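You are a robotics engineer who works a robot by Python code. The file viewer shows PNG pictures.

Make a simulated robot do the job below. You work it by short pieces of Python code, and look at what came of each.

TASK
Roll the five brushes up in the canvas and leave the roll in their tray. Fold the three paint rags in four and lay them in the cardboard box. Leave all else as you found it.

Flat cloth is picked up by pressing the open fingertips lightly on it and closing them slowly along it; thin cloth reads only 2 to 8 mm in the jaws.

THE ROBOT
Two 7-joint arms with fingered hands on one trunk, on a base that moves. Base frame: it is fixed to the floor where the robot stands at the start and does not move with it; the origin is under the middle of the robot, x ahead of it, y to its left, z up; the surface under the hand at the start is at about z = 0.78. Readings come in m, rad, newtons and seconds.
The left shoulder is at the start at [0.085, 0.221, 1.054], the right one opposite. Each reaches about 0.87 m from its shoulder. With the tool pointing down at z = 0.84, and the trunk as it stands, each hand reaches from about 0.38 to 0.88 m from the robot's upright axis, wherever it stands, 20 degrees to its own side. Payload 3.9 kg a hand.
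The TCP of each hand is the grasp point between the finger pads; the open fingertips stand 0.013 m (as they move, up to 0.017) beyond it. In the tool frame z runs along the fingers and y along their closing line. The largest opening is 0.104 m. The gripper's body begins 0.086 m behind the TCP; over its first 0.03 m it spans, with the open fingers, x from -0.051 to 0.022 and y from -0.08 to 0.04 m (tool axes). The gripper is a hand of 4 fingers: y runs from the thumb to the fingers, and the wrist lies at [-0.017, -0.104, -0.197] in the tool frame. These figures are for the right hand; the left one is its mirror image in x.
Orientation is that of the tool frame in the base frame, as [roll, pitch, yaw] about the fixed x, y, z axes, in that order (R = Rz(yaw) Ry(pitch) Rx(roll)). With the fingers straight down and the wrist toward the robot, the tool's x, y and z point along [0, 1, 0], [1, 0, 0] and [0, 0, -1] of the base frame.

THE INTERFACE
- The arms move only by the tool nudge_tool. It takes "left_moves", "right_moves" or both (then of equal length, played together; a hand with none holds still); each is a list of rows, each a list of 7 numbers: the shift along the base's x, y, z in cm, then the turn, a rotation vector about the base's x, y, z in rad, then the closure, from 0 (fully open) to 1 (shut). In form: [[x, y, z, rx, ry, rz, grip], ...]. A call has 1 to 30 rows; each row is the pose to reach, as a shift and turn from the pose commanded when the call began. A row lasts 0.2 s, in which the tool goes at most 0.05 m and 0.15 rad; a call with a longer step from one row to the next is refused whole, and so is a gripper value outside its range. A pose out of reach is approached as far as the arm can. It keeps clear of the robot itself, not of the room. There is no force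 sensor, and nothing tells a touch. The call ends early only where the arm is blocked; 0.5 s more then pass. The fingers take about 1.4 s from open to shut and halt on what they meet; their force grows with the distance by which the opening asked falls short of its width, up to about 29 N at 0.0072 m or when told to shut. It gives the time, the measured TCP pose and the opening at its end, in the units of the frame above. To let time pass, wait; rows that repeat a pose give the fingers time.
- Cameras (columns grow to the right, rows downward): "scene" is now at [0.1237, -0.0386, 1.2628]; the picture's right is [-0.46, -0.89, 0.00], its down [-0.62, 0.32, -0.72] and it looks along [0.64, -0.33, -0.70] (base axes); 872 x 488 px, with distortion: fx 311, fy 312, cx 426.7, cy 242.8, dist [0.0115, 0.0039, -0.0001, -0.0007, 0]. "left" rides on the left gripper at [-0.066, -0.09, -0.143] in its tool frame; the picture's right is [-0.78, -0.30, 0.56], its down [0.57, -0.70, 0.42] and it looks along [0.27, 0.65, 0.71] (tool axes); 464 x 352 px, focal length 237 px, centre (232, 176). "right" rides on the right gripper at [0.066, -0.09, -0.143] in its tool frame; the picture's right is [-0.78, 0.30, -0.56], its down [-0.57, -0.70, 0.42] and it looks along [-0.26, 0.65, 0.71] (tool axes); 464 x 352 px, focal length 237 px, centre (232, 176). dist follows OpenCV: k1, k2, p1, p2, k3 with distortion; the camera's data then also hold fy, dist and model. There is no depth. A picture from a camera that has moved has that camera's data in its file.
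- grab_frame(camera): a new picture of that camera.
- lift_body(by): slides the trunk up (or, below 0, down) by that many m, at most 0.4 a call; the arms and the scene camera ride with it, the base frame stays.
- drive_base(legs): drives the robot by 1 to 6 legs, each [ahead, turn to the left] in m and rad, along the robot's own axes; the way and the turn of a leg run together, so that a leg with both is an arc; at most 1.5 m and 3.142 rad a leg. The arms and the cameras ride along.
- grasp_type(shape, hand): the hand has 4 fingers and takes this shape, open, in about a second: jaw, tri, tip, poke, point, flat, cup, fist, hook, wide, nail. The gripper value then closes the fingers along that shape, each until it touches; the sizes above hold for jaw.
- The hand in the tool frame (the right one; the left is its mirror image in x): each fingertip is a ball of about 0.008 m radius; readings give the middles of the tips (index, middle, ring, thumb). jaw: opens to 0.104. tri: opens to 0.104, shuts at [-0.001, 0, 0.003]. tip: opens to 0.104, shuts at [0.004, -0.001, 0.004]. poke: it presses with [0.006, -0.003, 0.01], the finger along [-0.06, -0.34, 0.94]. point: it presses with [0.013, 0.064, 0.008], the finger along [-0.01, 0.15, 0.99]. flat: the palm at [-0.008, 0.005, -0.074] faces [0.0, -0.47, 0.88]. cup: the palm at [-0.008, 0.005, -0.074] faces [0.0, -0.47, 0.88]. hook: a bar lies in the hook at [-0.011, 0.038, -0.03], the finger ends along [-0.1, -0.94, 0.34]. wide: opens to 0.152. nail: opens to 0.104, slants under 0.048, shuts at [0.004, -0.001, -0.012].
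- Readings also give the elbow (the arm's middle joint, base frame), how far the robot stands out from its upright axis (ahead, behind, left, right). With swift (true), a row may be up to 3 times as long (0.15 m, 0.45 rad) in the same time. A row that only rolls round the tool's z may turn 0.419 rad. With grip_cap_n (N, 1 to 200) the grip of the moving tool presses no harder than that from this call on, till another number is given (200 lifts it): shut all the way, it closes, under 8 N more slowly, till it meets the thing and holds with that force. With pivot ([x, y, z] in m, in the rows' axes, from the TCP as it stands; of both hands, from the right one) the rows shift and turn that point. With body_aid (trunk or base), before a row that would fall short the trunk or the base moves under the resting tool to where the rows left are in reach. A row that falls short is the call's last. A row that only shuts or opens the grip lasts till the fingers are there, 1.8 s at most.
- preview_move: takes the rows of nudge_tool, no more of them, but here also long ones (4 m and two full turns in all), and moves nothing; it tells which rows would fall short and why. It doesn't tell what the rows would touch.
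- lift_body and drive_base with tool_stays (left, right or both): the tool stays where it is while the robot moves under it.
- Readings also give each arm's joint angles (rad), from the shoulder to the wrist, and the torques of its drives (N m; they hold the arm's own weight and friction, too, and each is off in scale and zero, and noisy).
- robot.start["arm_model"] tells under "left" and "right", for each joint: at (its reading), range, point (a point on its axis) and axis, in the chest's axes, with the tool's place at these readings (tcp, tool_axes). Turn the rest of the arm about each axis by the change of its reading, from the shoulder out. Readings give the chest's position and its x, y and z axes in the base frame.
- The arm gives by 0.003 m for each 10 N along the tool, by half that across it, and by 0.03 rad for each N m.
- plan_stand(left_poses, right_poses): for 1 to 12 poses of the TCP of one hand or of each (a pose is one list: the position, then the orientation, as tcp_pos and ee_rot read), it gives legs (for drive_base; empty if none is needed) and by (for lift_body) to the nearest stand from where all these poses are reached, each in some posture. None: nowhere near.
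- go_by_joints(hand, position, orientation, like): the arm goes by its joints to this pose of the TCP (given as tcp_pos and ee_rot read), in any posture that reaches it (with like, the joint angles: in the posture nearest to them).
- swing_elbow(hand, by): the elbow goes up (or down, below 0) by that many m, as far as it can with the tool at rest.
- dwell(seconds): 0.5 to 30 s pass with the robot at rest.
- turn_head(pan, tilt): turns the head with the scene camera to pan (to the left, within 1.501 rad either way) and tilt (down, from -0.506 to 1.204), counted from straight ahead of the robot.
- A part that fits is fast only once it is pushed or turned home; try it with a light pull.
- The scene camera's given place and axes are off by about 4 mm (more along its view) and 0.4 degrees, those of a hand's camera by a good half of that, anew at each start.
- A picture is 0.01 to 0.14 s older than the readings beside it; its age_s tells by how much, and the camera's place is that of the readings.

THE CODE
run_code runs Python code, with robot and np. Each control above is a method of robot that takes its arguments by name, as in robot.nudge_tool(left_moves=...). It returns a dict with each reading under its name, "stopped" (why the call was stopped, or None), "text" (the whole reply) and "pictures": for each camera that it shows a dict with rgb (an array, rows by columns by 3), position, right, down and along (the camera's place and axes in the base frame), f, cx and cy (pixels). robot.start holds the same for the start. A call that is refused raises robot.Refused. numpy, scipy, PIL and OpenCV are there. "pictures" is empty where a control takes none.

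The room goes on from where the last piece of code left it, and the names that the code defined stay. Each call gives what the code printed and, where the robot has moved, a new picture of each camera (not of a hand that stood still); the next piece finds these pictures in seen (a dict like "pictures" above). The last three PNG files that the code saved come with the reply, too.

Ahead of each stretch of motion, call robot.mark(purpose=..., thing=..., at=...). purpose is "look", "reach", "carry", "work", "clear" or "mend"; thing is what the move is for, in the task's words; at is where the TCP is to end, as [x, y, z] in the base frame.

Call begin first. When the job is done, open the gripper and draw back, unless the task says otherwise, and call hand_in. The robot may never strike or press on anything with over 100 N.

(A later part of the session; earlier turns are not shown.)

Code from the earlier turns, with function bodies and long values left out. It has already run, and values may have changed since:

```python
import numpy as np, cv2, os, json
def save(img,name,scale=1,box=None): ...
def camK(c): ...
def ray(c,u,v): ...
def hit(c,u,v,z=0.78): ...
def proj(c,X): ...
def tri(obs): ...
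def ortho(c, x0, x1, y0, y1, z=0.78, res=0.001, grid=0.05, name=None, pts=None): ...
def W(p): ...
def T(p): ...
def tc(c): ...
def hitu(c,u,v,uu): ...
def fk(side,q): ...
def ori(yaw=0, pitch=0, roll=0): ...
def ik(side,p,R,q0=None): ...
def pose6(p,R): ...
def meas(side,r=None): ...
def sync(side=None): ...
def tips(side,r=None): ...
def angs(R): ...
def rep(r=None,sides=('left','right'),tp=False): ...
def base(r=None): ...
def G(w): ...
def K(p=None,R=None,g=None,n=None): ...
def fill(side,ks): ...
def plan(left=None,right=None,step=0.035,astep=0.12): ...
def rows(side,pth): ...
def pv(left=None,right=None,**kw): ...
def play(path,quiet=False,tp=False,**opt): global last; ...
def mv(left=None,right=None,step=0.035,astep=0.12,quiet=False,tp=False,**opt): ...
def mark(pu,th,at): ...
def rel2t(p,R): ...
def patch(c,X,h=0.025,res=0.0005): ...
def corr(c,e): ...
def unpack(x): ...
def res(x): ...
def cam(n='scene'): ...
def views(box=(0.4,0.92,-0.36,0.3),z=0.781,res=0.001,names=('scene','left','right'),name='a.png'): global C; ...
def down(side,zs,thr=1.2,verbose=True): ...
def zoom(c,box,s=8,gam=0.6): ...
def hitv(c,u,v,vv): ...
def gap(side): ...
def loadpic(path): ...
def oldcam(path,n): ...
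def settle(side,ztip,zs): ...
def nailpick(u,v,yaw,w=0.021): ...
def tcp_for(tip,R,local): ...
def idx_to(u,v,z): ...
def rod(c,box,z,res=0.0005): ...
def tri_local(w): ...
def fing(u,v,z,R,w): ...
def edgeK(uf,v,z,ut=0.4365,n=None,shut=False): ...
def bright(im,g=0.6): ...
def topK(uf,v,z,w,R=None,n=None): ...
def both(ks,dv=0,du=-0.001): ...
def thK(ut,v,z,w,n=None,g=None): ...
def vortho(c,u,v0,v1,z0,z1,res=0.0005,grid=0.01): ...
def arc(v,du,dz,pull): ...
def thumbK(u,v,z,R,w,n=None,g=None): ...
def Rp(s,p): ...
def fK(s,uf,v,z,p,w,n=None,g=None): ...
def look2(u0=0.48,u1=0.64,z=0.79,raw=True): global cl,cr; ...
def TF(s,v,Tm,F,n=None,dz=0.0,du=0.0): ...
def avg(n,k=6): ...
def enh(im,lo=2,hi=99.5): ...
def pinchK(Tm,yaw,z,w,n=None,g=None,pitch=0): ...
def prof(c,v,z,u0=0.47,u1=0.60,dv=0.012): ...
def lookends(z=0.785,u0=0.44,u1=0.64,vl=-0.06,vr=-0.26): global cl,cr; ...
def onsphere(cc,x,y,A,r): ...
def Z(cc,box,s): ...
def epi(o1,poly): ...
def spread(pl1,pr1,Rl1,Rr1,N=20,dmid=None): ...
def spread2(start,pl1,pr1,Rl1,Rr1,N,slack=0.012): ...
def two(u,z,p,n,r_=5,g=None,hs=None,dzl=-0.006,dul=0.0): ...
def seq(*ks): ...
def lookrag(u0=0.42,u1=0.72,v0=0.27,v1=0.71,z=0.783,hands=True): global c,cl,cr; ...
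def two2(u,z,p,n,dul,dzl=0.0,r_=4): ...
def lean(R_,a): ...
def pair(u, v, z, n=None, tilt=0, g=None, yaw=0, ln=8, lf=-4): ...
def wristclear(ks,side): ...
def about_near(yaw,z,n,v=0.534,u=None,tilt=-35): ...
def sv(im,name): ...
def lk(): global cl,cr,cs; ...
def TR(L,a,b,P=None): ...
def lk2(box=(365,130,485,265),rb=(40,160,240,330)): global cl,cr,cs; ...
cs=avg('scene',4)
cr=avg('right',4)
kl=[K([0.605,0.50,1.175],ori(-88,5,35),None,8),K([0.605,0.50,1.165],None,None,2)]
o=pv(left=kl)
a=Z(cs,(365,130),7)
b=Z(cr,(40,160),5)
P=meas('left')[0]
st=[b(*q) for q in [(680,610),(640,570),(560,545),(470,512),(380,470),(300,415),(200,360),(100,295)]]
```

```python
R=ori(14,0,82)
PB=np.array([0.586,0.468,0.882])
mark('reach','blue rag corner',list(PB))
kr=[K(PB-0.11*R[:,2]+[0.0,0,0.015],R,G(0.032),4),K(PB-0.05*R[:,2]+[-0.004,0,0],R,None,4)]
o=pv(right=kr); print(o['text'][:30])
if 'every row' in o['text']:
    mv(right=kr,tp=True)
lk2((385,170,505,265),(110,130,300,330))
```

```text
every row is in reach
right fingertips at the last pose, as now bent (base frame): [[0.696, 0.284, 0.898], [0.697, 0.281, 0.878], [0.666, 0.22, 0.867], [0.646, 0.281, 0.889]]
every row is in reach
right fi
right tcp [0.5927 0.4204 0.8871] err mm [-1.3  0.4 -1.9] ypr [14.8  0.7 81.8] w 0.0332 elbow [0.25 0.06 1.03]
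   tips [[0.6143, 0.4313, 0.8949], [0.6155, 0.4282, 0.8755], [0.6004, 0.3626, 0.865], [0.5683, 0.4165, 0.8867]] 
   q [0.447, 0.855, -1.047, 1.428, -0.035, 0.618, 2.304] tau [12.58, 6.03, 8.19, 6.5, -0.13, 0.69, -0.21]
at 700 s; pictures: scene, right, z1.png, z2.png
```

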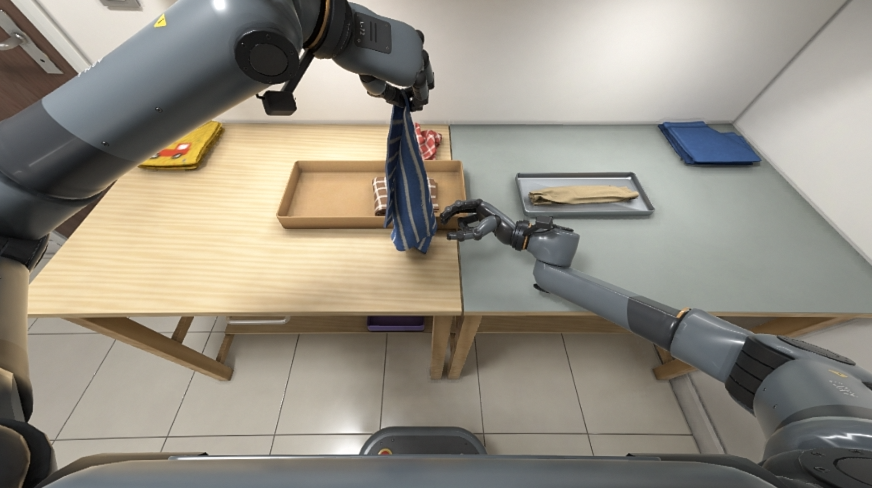

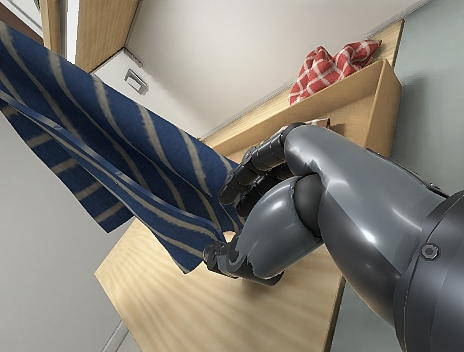

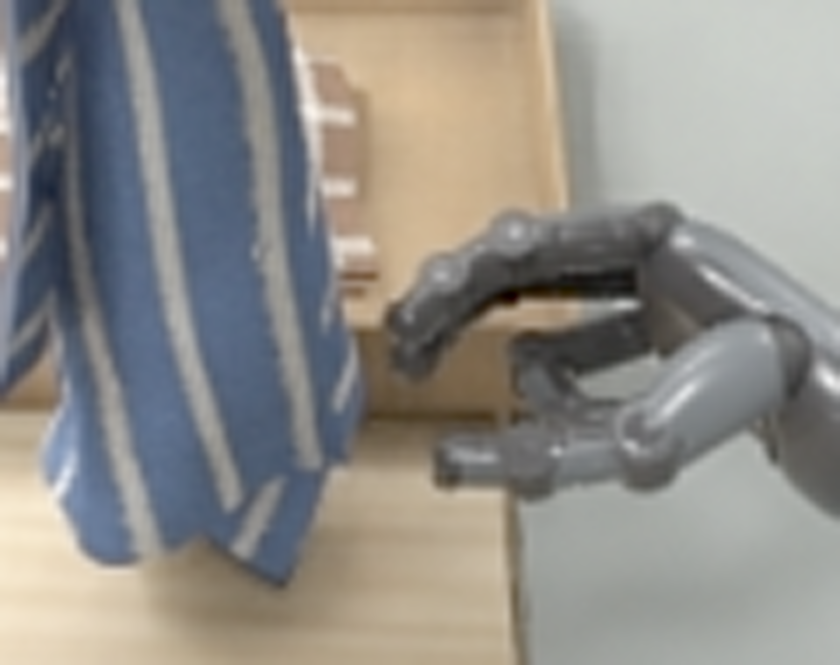

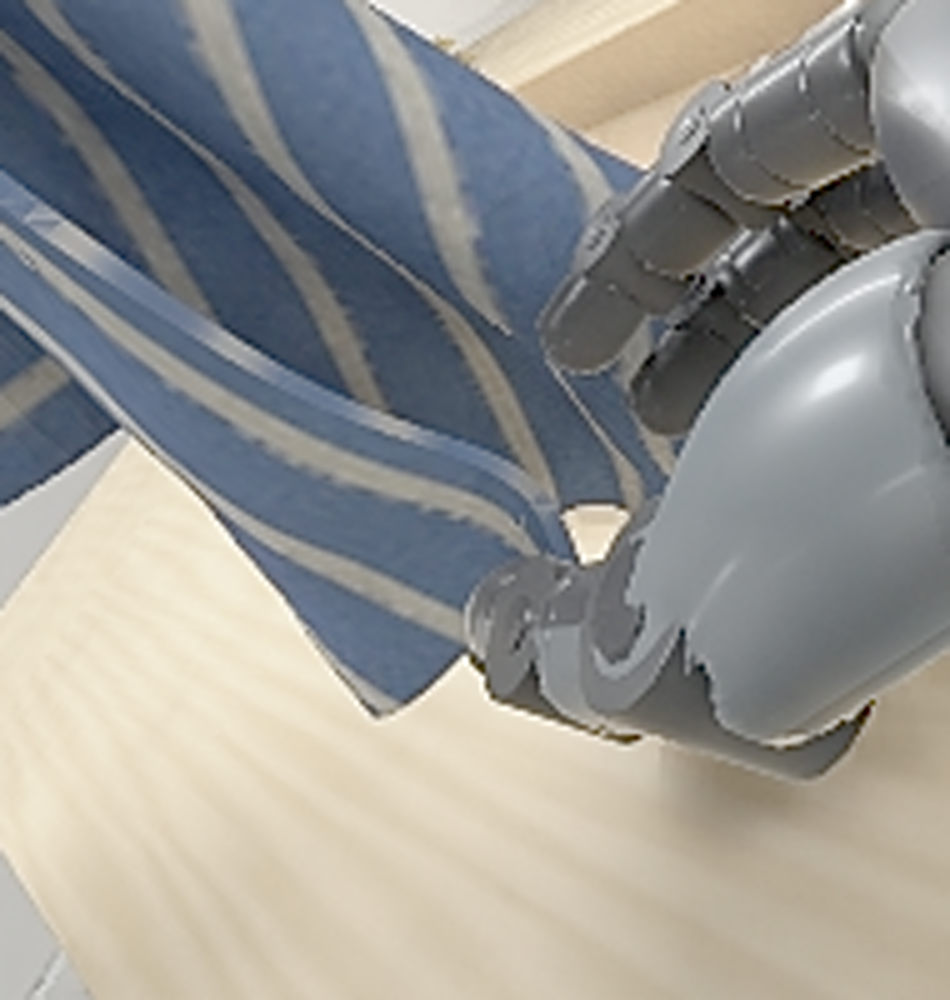

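```python
kr=[K([0.5835,0.445,0.886],None,G(0.028),3),K([0.582,0.467,0.883],None,None,3),K(None,None,1.0,4)]
mv(right=kr,tp=True)
lk2((385,170,505,265),(110,130,300,330))
```

```text
right tcp [0.582  0.4665 0.8828] err mm [ 0.  -0.5 -0.2] ypr [14.8  0.7 81.8] w 0.0089 elbow [0.26 0.07 1.02]
   tips [[0.5937, 0.4738, 0.8909], [0.591, 0.4692, 0.8713], [0.591, 0.4005, 0.8611], [0.5769, 0.4654, 0.8843]] 
   q [0.436, 0.78, -1.059, 1.47, -0.051, 0.513, 2.271] tau [12.68, 3.98, 7.94, 7.5, -0.27, 0.75, -0.2]
at 704 s; pictures: scene, right, z1.png, z2.png
```

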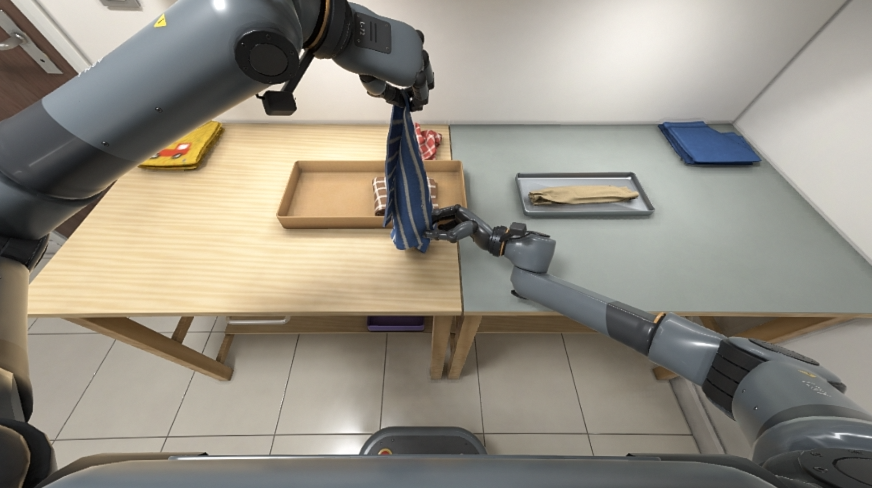

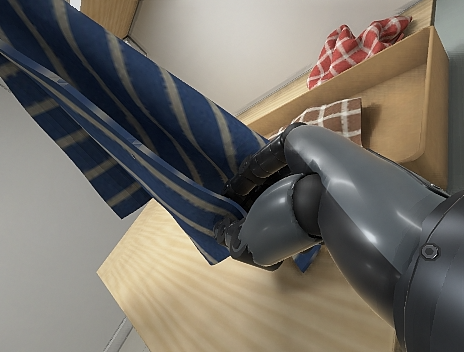

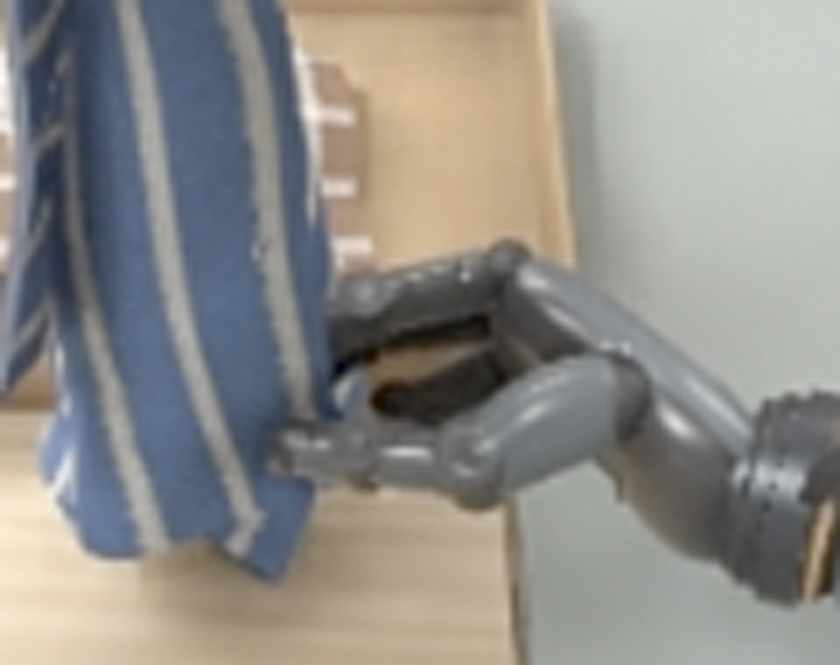

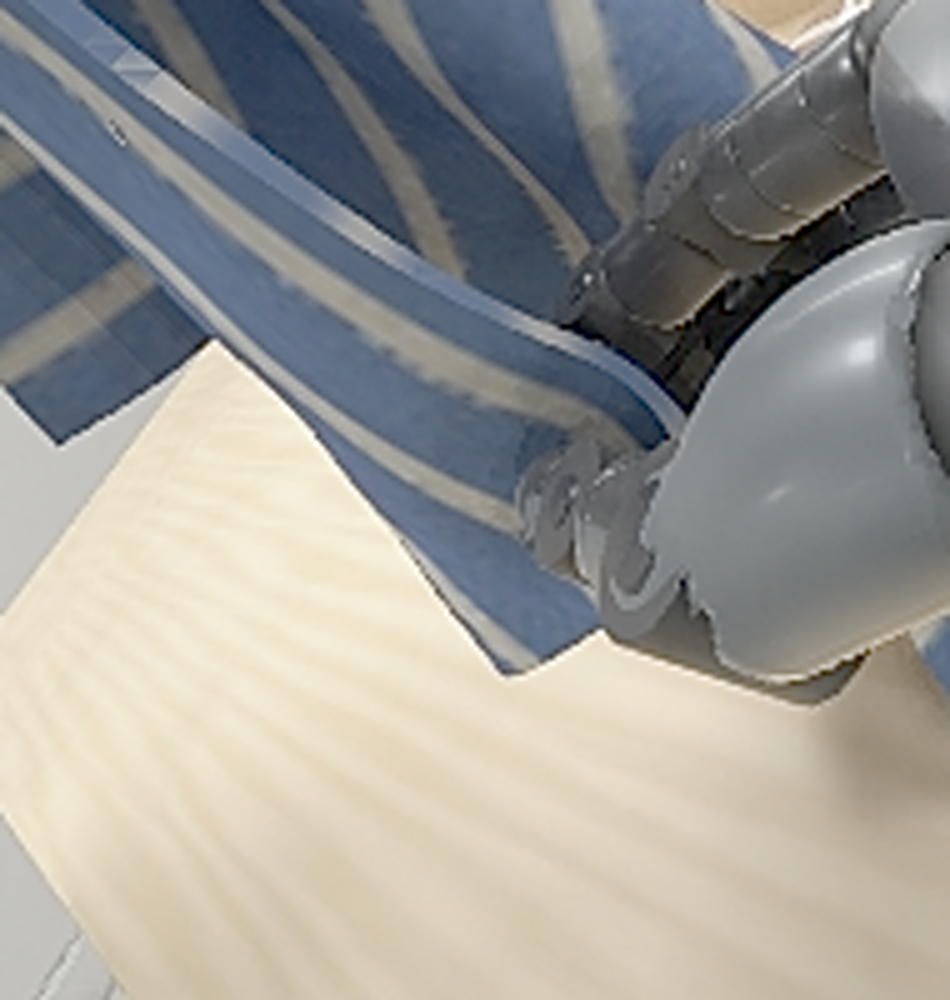

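```python
VC=0.485; HS=0.141
k=two(0.50,1.085,-15,4); print(k)
out=spread(k[0]['p'],k[1]['p'],k[0]['R'],k[1]['R'],22)
print(type(out),len(out),len(out[0]))
kl,kr=out
for i in range(0,len(kl),3): print(kl[i]['p'],kr[i]['p'],np.linalg.norm(kl[i]['p']-kr[i]['p']).round(3))
o=pv(left=kl,right=kr); print(o['text'][:300])
```

```text
({'p': [0.5, 0.626, 1.079], 'R': array([[-0.    ,  0.9659, -0.2588],
       [ 0.9962, -0.0226, -0.0842],
       [-0.0872, -0.2578, -0.9623]]), 'g': None, 'n': 4}, {'p': [0.5, 0.344, 1.089], 'R': array([[ 0.    ,  0.9659, -0.2588],
       [ 0.9962,  0.0226,  0.0842],
       [ 0.0872, -0.2578, -0.9623]]), 'g': None, 'n': 4})
<class 'tuple'> 2 22
[0.6023 0.5032 1.1628] [0.5795 0.4596 0.8835] 0.284
[0.5909 0.5169 1.1534] [0.5692 0.4303 0.8898] 0.278
[0.5757 0.5351 1.141 ] [0.5563 0.397  0.9068] 0.273
[0.5585 0.5559 1.1269] [0.5424 0.3674 0.9357] 0.269
[0.5406 0.5772 1.1123] [0.5288 0.3466 0.9741] 0.269
[0.5239 0.5973 1.0986] [0.5165 0.3369 1.0172] 0.273
[0.5098 0.6142 1.087 ] [0.5067 0.3376 1.0583] 0.278
[0.5   0.626 1.079] [0.5   0.344 1.089] 0.282
every row is in reach
left fingertips at the last pose, as now bent (base frame): [[0.634, 0.49, 1.073], [0.633, 0.51, 1.074], [0.645, 0.532, 1.14], [0.623, 0.5, 1.078]]
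right fingertips at the last pose, as now bent (base frame): [[0.576, 0.231, 1.083], [0.57, 0.213, 1.084], [0.565, 0.188, 1.148], [0.557, 0.226, 1.09]]
every row is in reach
left fingertips at the last pose, as now bent (base frame): [[0.634, 0.49, 1.073], [0.633, 0.51, 1.074], [0.645, 0.532, 1.14], [0.623, 0.5, 1.078]]
right fingertips at the last pose, as now bent (base frame): [[0.576, 0.231, 1.083], [0.57, 0.213, 1.084], [0.565, 0.188, 1.148],
at 704 s; pictures: scene
```

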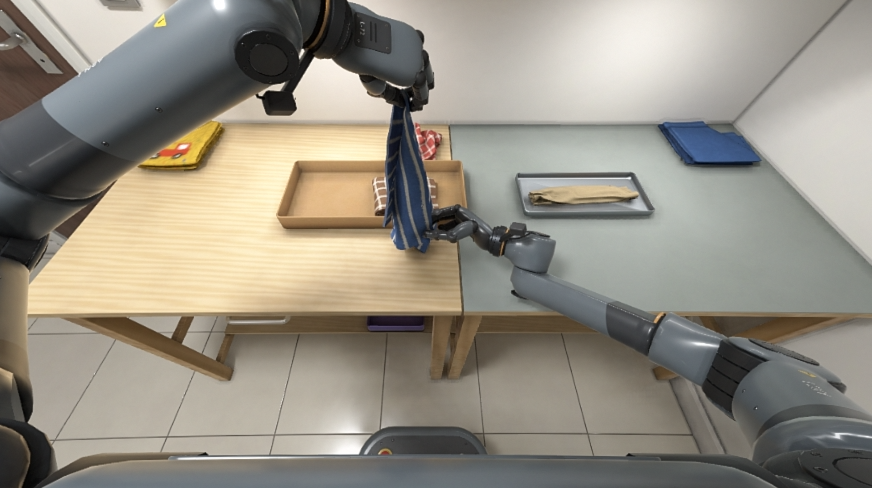

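```python
def t2(u,z,p,n,r_=4,g=None,hs=None,dul=0.0,dzl=0.0):
    hs=HS if hs is None else hs
    return (K([u+dul,VC+hs,z+dzl],ori(0,p,-r_),g,n),K([u,VC-hs,z],ori(0,p,r_),g,n))
k=t2(0.505,1.085,-12,4)
kl,kr=spread(k[0]['p'],k[1]['p'],k[0]['R'],k[1]['R'],22)
o=pv(left=kl,right=kr); print(o['text'][:30])
if 'every row' in o['text']:
    mark('work','blue rag',[0.505,VC,1.085])
    mv(left=kl,right=kr)
    cs=avg('scene',3); cr=avg('right',2); cl=avg('left',2)
    save(vortho(cs,0.505,0.28,0.70,0.76,1.14,res=0.0005,grid=0.02),'z1.png')
```

```text
every row is in reach
left fingertips at the last pose, as now bent (base frame): [[0.639, 0.489, 1.08], [0.639, 0.509, 1.08], [0.647, 0.531, 1.147], [0.628, 0.499, 1.084]]
right fingertips at the last pose, as now bent (base frame): [[0.581, 0.229, 1.079], [0.575, 0.211, 1.08], [0.567, 0.189, 1.145], [0.562, 0.225, 1.085]]
every row is in reach
left fin
left tcp [0.506  0.6275 1.0837] err mm [ 1.   1.5 -1.3] ypr [  0.1 -11.8  -3.8] w 0.0035 elbow [0.28 0.94 1.17]
right tcp [0.5047 0.3448 1.086 ] err mm [-0.3  0.8  1. ] ypr [ -0.  -12.1   3.8] w 0.0063 elbow [0.27 0.   1.3 ]
at 711 s; pictures: scene, right, left, z1.png
```

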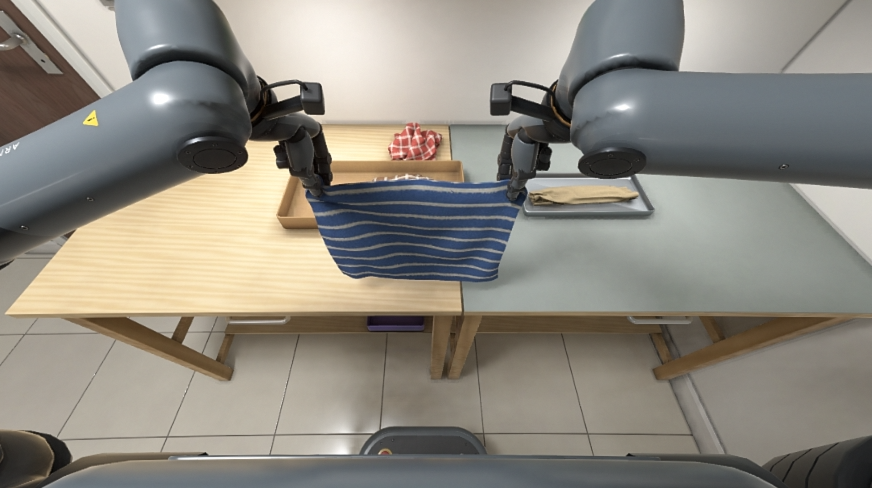

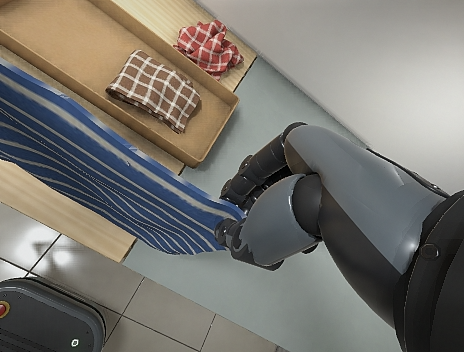

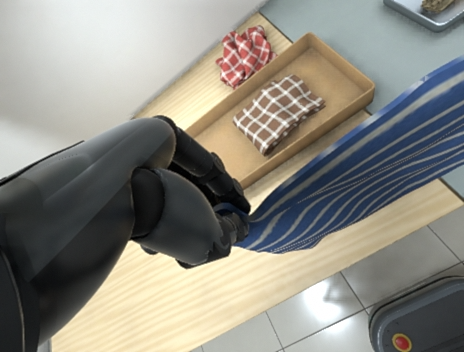

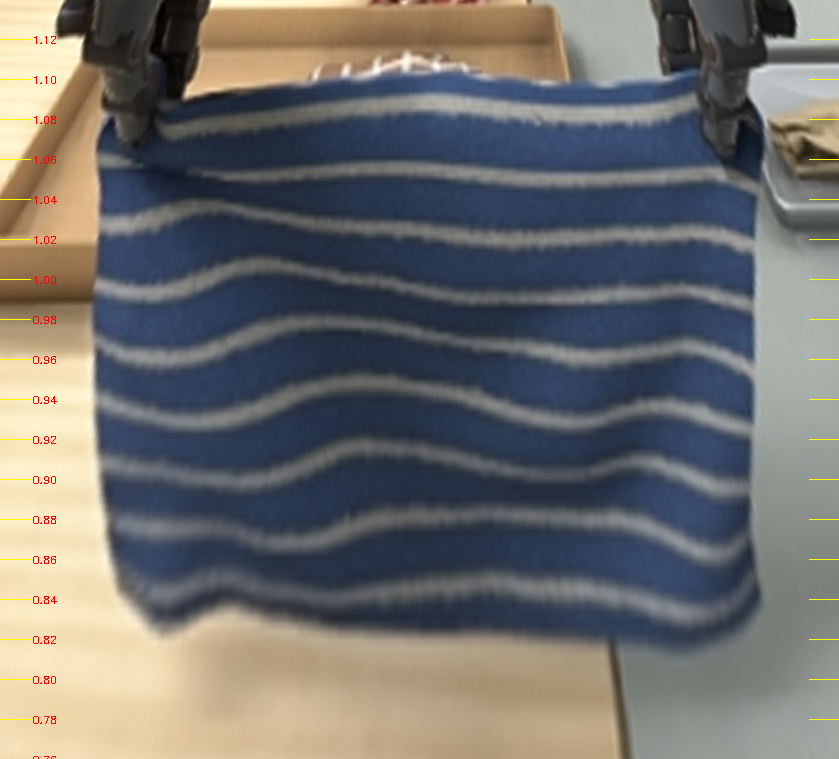

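```python
kl,kr=seq(t2(0.482,1.068,-20,3),t2(0.495,1.042,-22,3),t2(0.545,1.008,-22,3),t2(0.598,0.97,-18,3),t2(0.645,0.93,-10,3))
o=pv(left=kl,right=kr); print(o['text'][:30])
if 'every row' in o['text']:
    mark('work','blue rag',[0.645,VC,0.93])
    mv(left=kl,right=kr)
    cs=avg('scene',3); cr=avg('right',2); cl=avg('left',2)
    save(ortho(cs,0.42,0.74,0.27,0.71,z=0.783,res=0.0005,grid=0.02),'o.png')
```

```text
every row is in reach
left fingertips at the last pose, as now bent (base frame): [[0.776, 0.458, 0.925], [0.775, 0.478, 0.926], [0.781, 0.5, 0.992], [0.765, 0.47, 0.929]]
right fingertips at the last pose, as now bent (base frame): [[0.717, 0.199, 0.925], [0.711, 0.18, 0.925], [0.703, 0.158, 0.992], [0.699, 0.194, 0.93]]
every row is in reach
left fin
left tcp [0.6442 0.628  0.9295] err mm [-0.8  2.  -0.5] ypr [  0.1 -10.   -3.8] w 0.0035 elbow [0.31 0.89 1.1 ]
right tcp [0.6447 0.3445 0.9301] err mm [-0.3  0.5  0.1] ypr [  0.4 -10.2   3.6] w 0.0058 elbow [0.35 0.06 1.22]
at 717 s; pictures: scene, right, left, o.png
```

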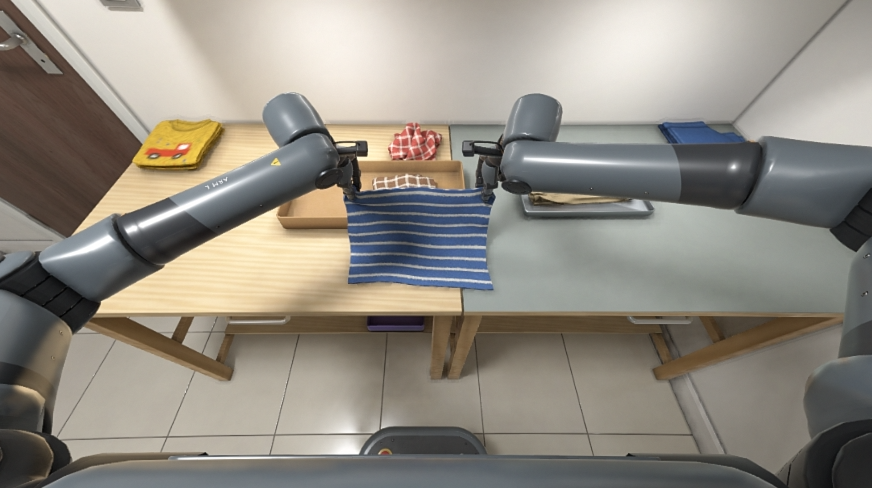

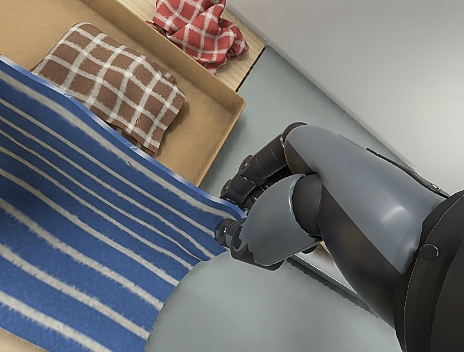

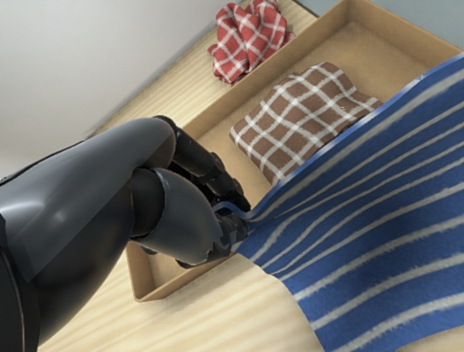

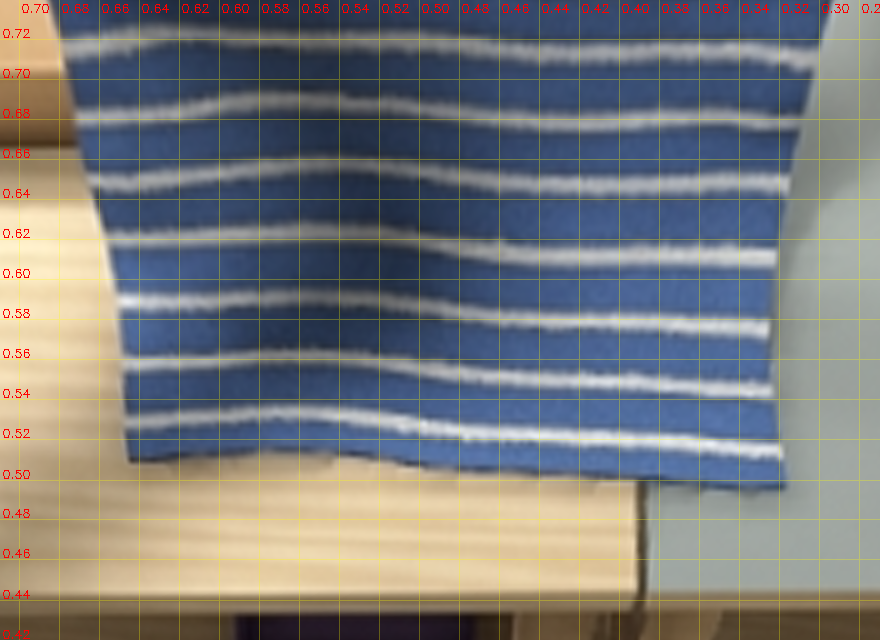

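```python
VC=0.483
kl,kr=seq(t2(0.643,0.908,-2,2,dul=0.003),t2(0.60,0.893,10,3,dul=0.006),t2(0.56,0.862,24,3,dul=0.008),t2(0.527,0.824,35,3,dul=0.009),t2(0.514,0.802,38,3,dul=0.009))
o=pv(left=kl,right=kr); print(o['text'][:30])
if 'every row' in o['text']:
    mark('work','blue rag',[0.514,VC,0.802])
    mv(left=kl,right=kr)
    cs=avg('scene',3); cr=avg('right',2); cl=avg('left',2)
    save(ortho(cs,0.42,0.74,0.27,0.71,z=0.783,res=0.0005,grid=0.02),'o.png')
    save(np.hstack([bright(cl['rgb']),bright(cr['rgb'])]),'h.png',2)
```

```text
every row is in reach
left fingertips at the last pose, as now bent (base frame): [[0.657, 0.484, 0.806], [0.656, 0.503, 0.803], [0.612, 0.536, 0.847], [0.646, 0.495, 0.799]]
right fingertips at the last pose, as now bent (base frame): [[0.59, 0.225, 0.807], [0.583, 0.207, 0.805], [0.527, 0.197, 0.847], [0.572, 0.221, 0.798]]
every row is in reach
left fin
left tcp [0.5229 0.6258 0.8022] err mm [-0.1  1.8  0.2] ypr [-0. 38. -4.] w 0.0033 elbow [0.12 0.9  1.01]
right tcp [0.5122 0.3422 0.8023] err mm [-1.8  0.2  0.3] ypr [-0.1 38.1  3.8] w 0.0058 elbow [0.27 0.03 1.07]
at 723 s; pictures: scene, right, left, o.png, h.png
```

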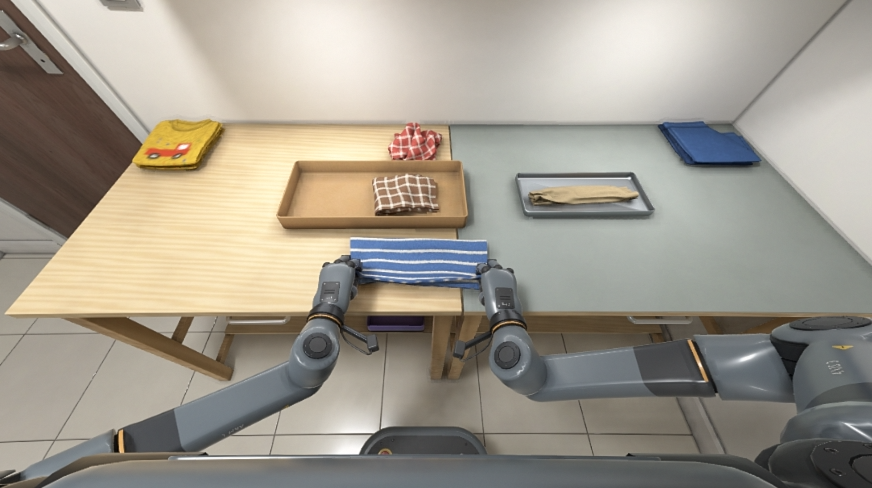

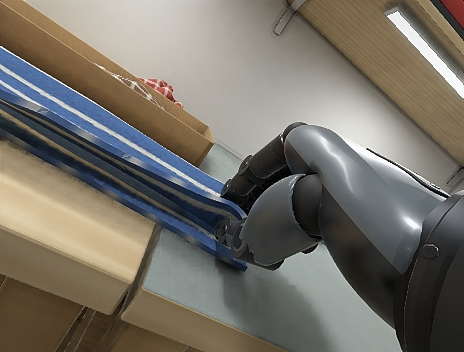

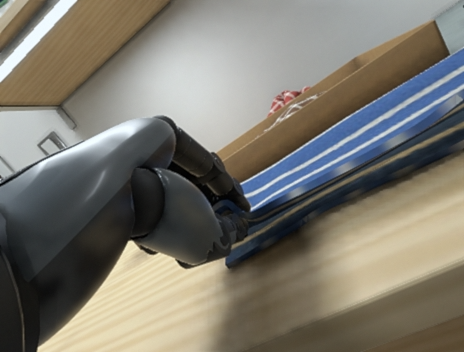

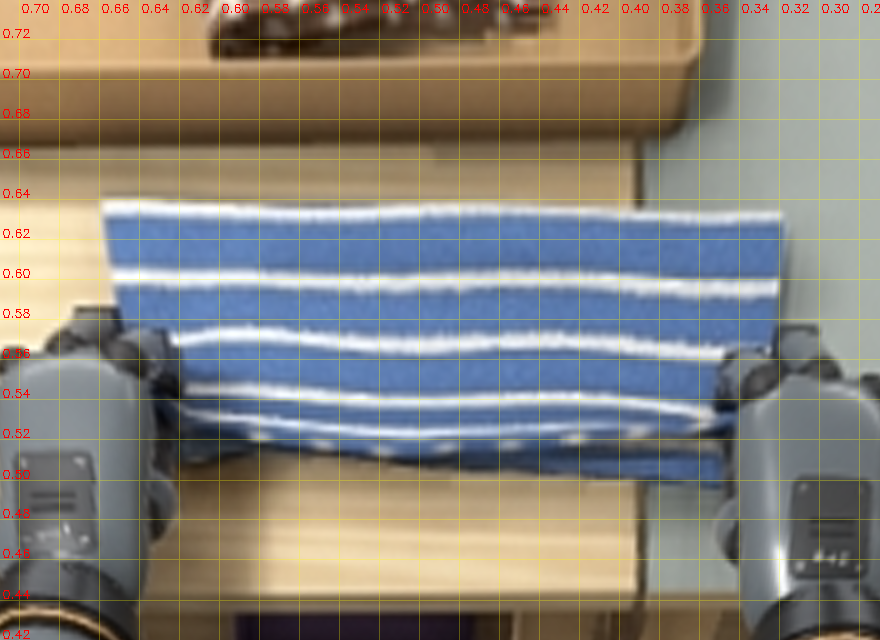

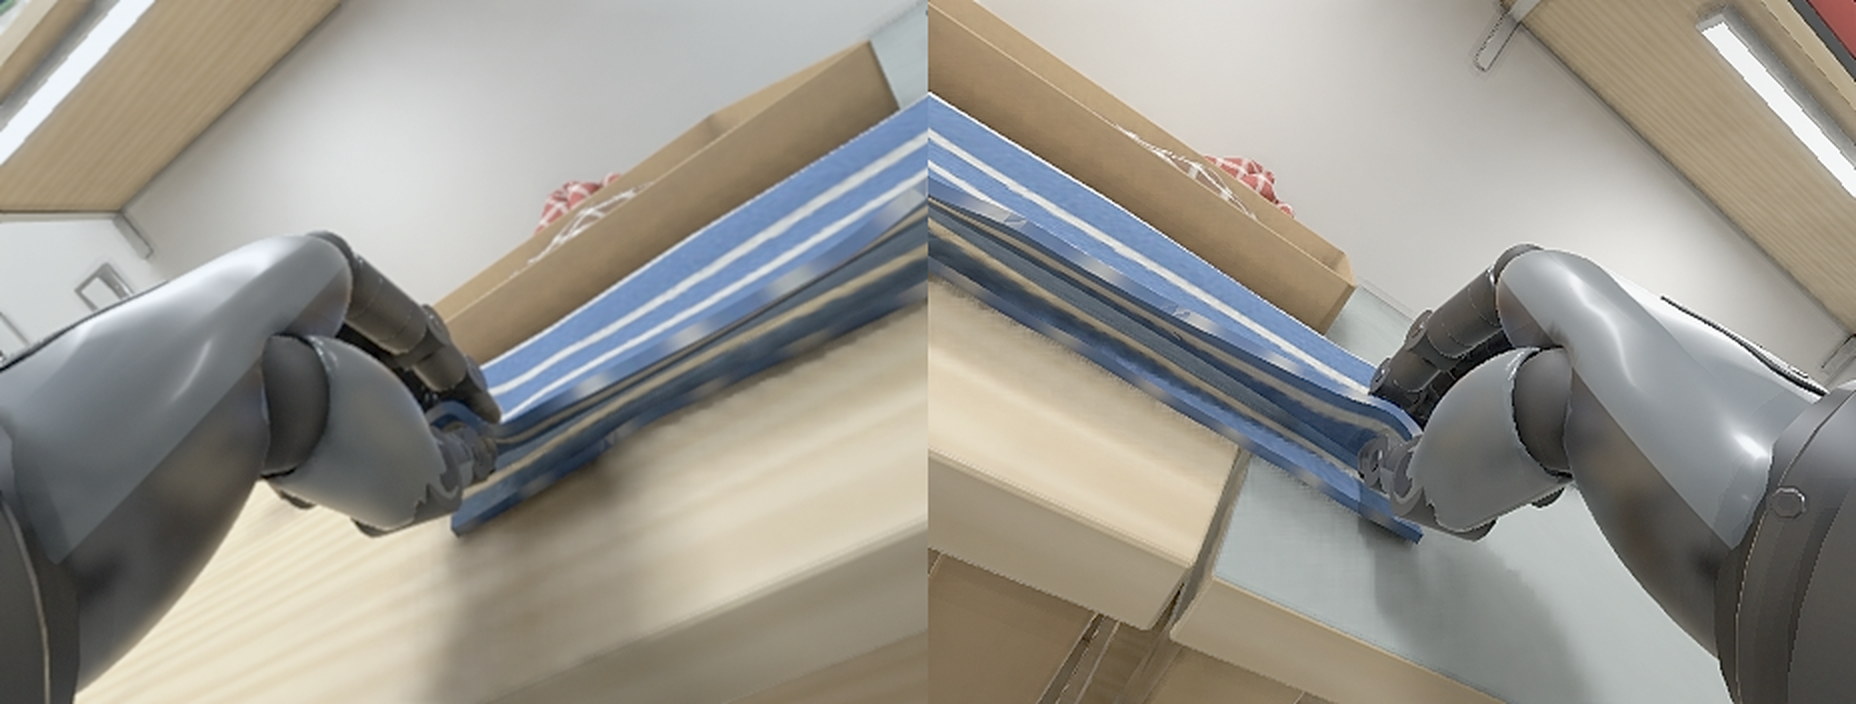

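```python
mark('clear','blue rag',[0.48,VC,0.87])
kl,kr=seq(t2(0.516,0.8095,38,2,g=G(0.022),dul=0.009),t2(0.496,0.813,38,2,hs=HS+0.012,dul=0.009),t2(0.476,0.82,36,2,hs=HS+0.026,dul=0.009),t2(0.475,0.87,22,3,hs=HS+0.035,g=G(0.04),dul=0.009))
o=pv(left=kl,right=kr); print(o['text'][:30])
if 'every row' in o['text']:
    mv(left=kl,right=kr)
    cs=avg('scene',4); cr=avg('right',2); cl=avg('left',2)
    save(ortho(cs,0.42,0.92,0.27,0.87,z=0.788,res=0.0006,grid=0.02),'o.png')
```

```text
every row is in reach
left fingertips at the last pose, as now bent (base frame): [[0.627, 0.526, 0.87], [0.627, 0.545, 0.869], [0.597, 0.576, 0.925], [0.616, 0.538, 0.867]]
right fingertips at the last pose, as now bent (base frame): [[0.545, 0.199, 0.872], [0.539, 0.181, 0.87], [0.495, 0.168, 0.926], [0.526, 0.195, 0.868]]
every row is in reach
left fin
left tcp [0.4842 0.6606 0.8682] err mm [ 0.2  1.6 -1.8] ypr [-0.  22.3 -4.1] w 0.0383 elbow [0.12 0.96 1.09]
right tcp [0.476  0.3077 0.8721] err mm [1.  0.7 2.1] ypr [-0.1 21.7  3.8] w 0.0386 elbow [ 0.23 -0.02  1.17]
at 725 s; pictures: scene, right, left, o.png
```

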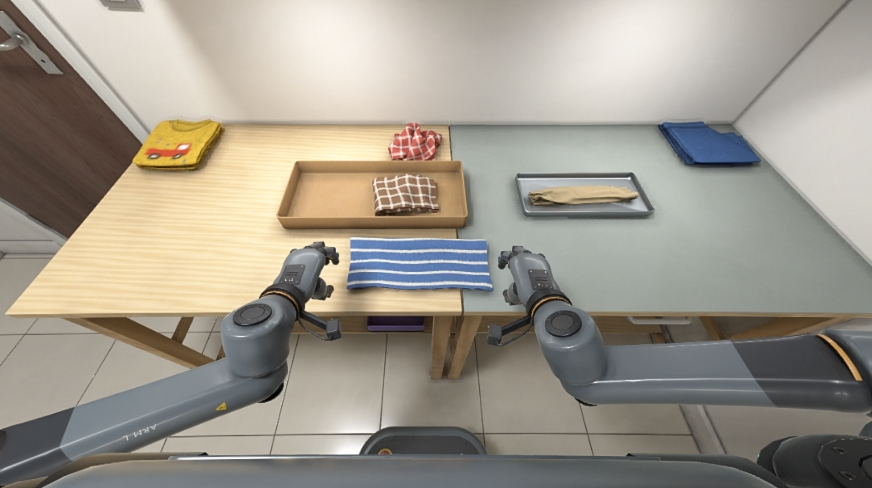

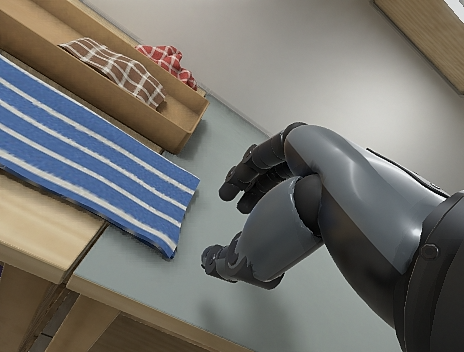

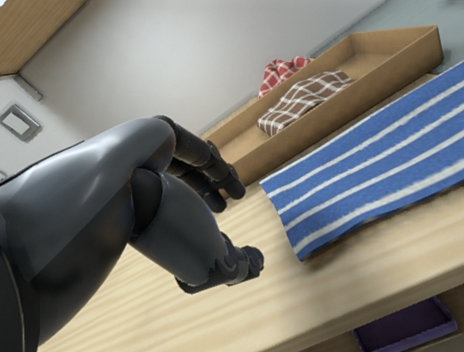

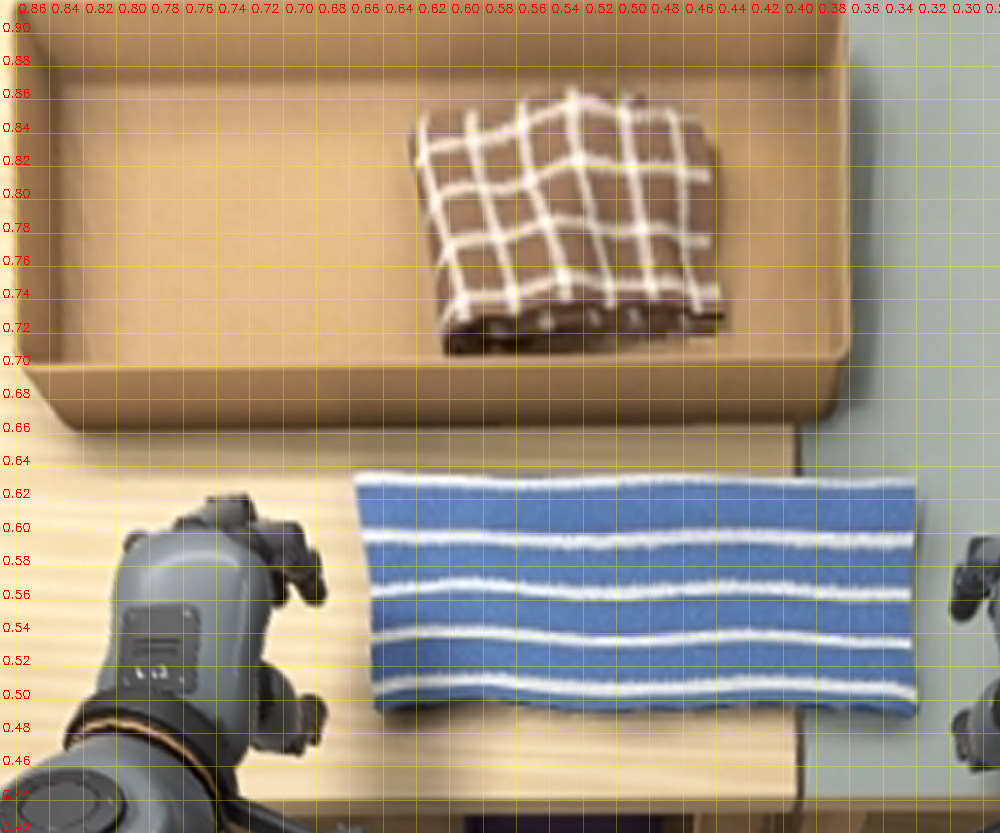

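```python
cs=avg('scene',8); cr=avg('right',8); cl=avg('left',8)
save(zoom(cs,(368,168,446,222),13,0.6),'z1.png')
save(zoom(cr,(50,30,175,120),8,0.5),'z2.png')
save(zoom(cl,(250,60,360,145),9,0.6),'z3.png')
```

```text
at 725 s; pictures: z1.png, z2.png, z3.png
```

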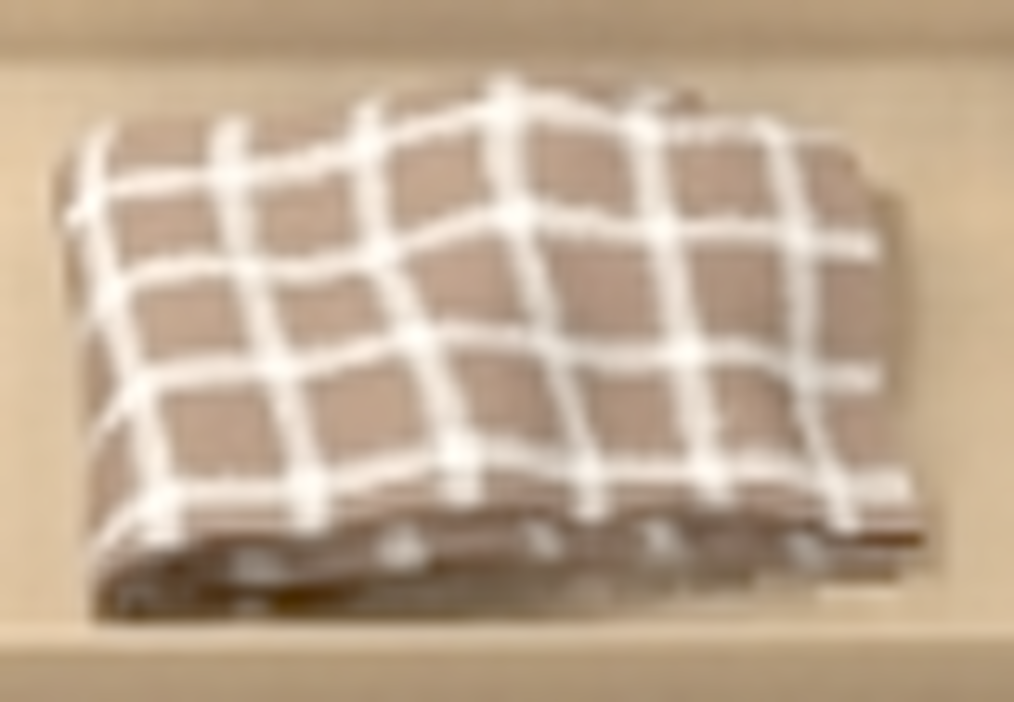

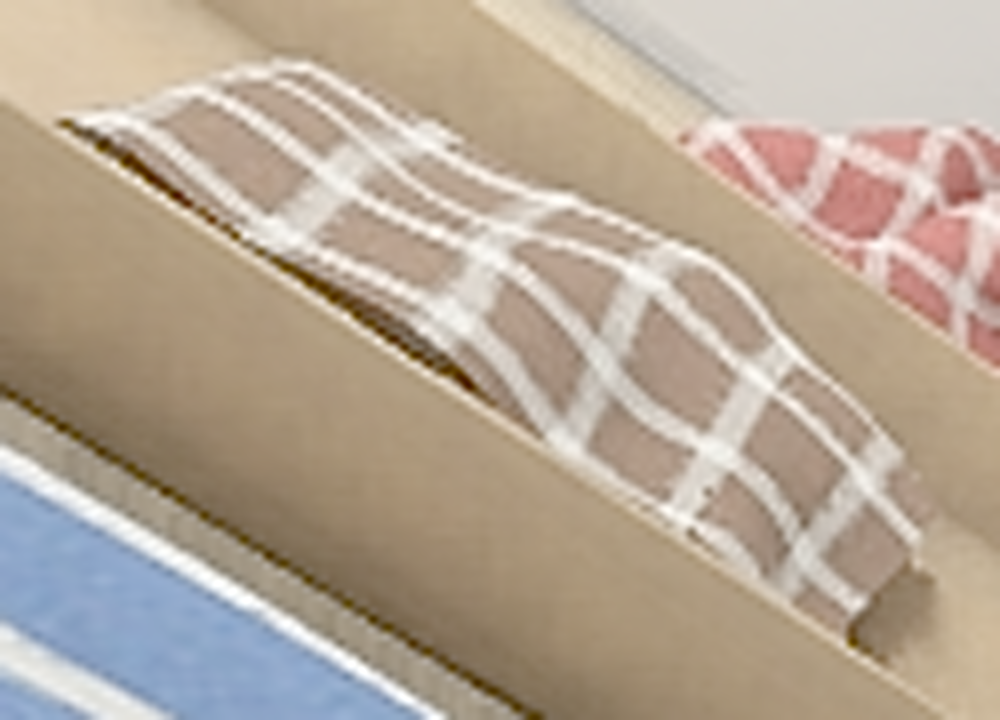

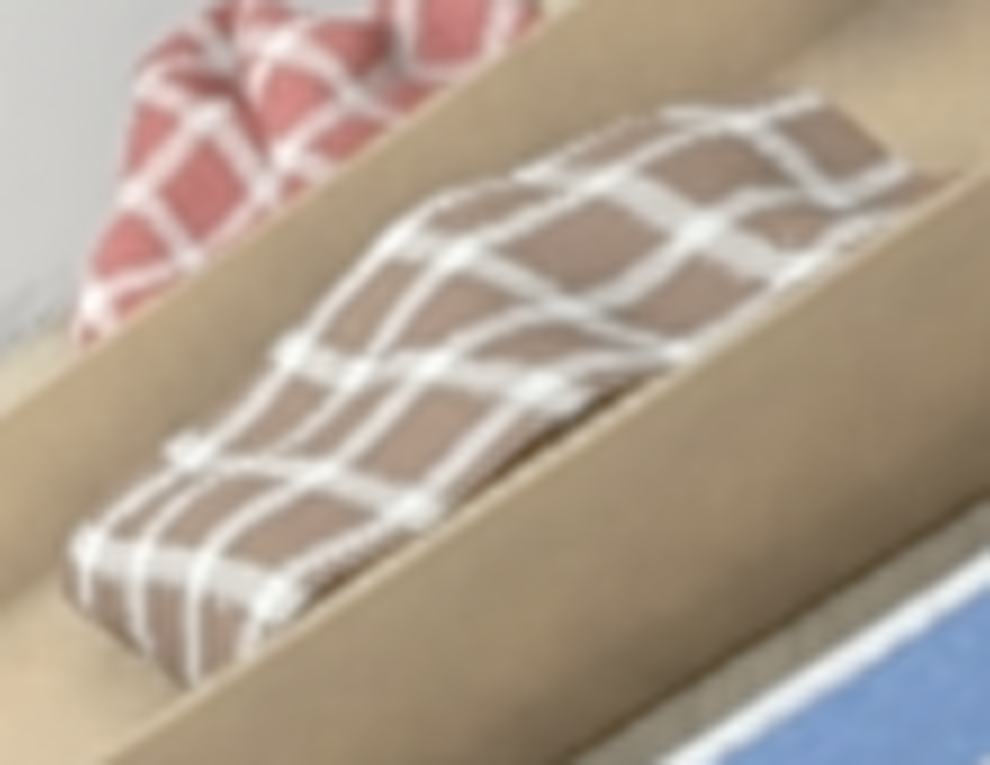

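```python
a=Z(cs,(368,168),13); b=Z(cl,(250,60),9)
_=TR([('c1r1',(160,505),(275,597)),('c2r1',(307,497),(413,512)),('c3r1',(460,455),(540,388)),('c2r2',(278,372),(328,470)),('c3r2',(420,337),(438,365)),('c4r2',(552,348),(562,303)),('c5r2',(688,353),(700,235)),('c4r3',(517,213),(460,250)),('c5r3',(662,232),(605,183)),('c6r3',(797,238),(745,122)),('c1r4',(92,190),(88,545)),('c2r4',(228,178),(190,452)),('c3r4',(368,145),(295,355)),('c4r4',(503,108),(400,238))],a,b)
```

```text
c1r1 [0.7131 0.5863 0.8155] 0.0009 
c2r1 [0.7183 0.5581 0.8122] 0.0008 
c3r1 [0.7273 0.5281 0.8149] 0.0008 
c2r2 [0.7472 0.5649 0.8172] 0.0014 
c3r2 [0.7554 0.537  0.8191] 0.001 
c4r2 [0.7579 0.5112 0.8142] 0.0002 
c5r2 [0.762  0.4835 0.8086] 0.0004 
c4r3 [0.7843 0.5184 0.8258] 0.0008 
c5r3 [0.7851 0.4888 0.8199] 0.0007 
c6r3 [0.7905 0.4603 0.8126] 0.0014 
c1r4 [0.8058 0.6099 0.8112] 0.0005 
c2r4 [0.805  0.5809 0.8157] 0.0002 
c3r4 [0.8129 0.5517 0.8178] 0.0003 
c4r4 [0.8155 0.5222 0.8254] 0.0012
at 725 s; pictures: none, as the robot has not moved
```

```python
mark('carry','brown rag',[0.765,0.785,0.806])
kl=[K([0.62,0.62,0.90],ori(5,10),G(0.05),5),K([0.76,0.565,0.875],ori(8,0),None,6),K([0.762,0.563,0.814],None,None,4),K([0.76,0.598,0.814],ori(6,0),None,4)]
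o=pv(left=kl); print(o['text'][:30])
if 'every row' in o['text']:
    mv(left=kl,tp=True)
    cs=avg('scene',4); cr=avg('right',4); cl=avg('left',4)
    save(zoom(cs,(330,150,460,235),8,0.6),'z1.png')
    save(bright(cl['rgb']),'l.png',2)
```

```text
every row is in reach
left fingertips at the last pose, as now bent (base frame): [[0.899, 0.404, 0.809], [0.902, 0.423, 0.809], [0.87, 0.446, 0.867], [0.845, 0.419, 0.81]]
every row is in reach
left fin
left tcp [0.7589 0.5993 0.8134] err mm [-1.1  1.3 -0.6] ypr [6.1 0.4 0.3] w 0.0497 elbow [0.36 0.79 1.06]
   tips [[0.7932, 0.5928, 0.8089], [0.7912, 0.6141, 0.8092], [0.7482, 0.628, 0.8678], [0.7257, 0.5955, 0.8101]] 
   q [0.834, 0.529, -1.028, 1.236, 0.421, -1.016, 1.101] tau [14.24, 5.09, 7.62, 2.56, -0.93, 0.15, 0.14]
at 730 s; pictures: scene, left, z1.png, l.png
```

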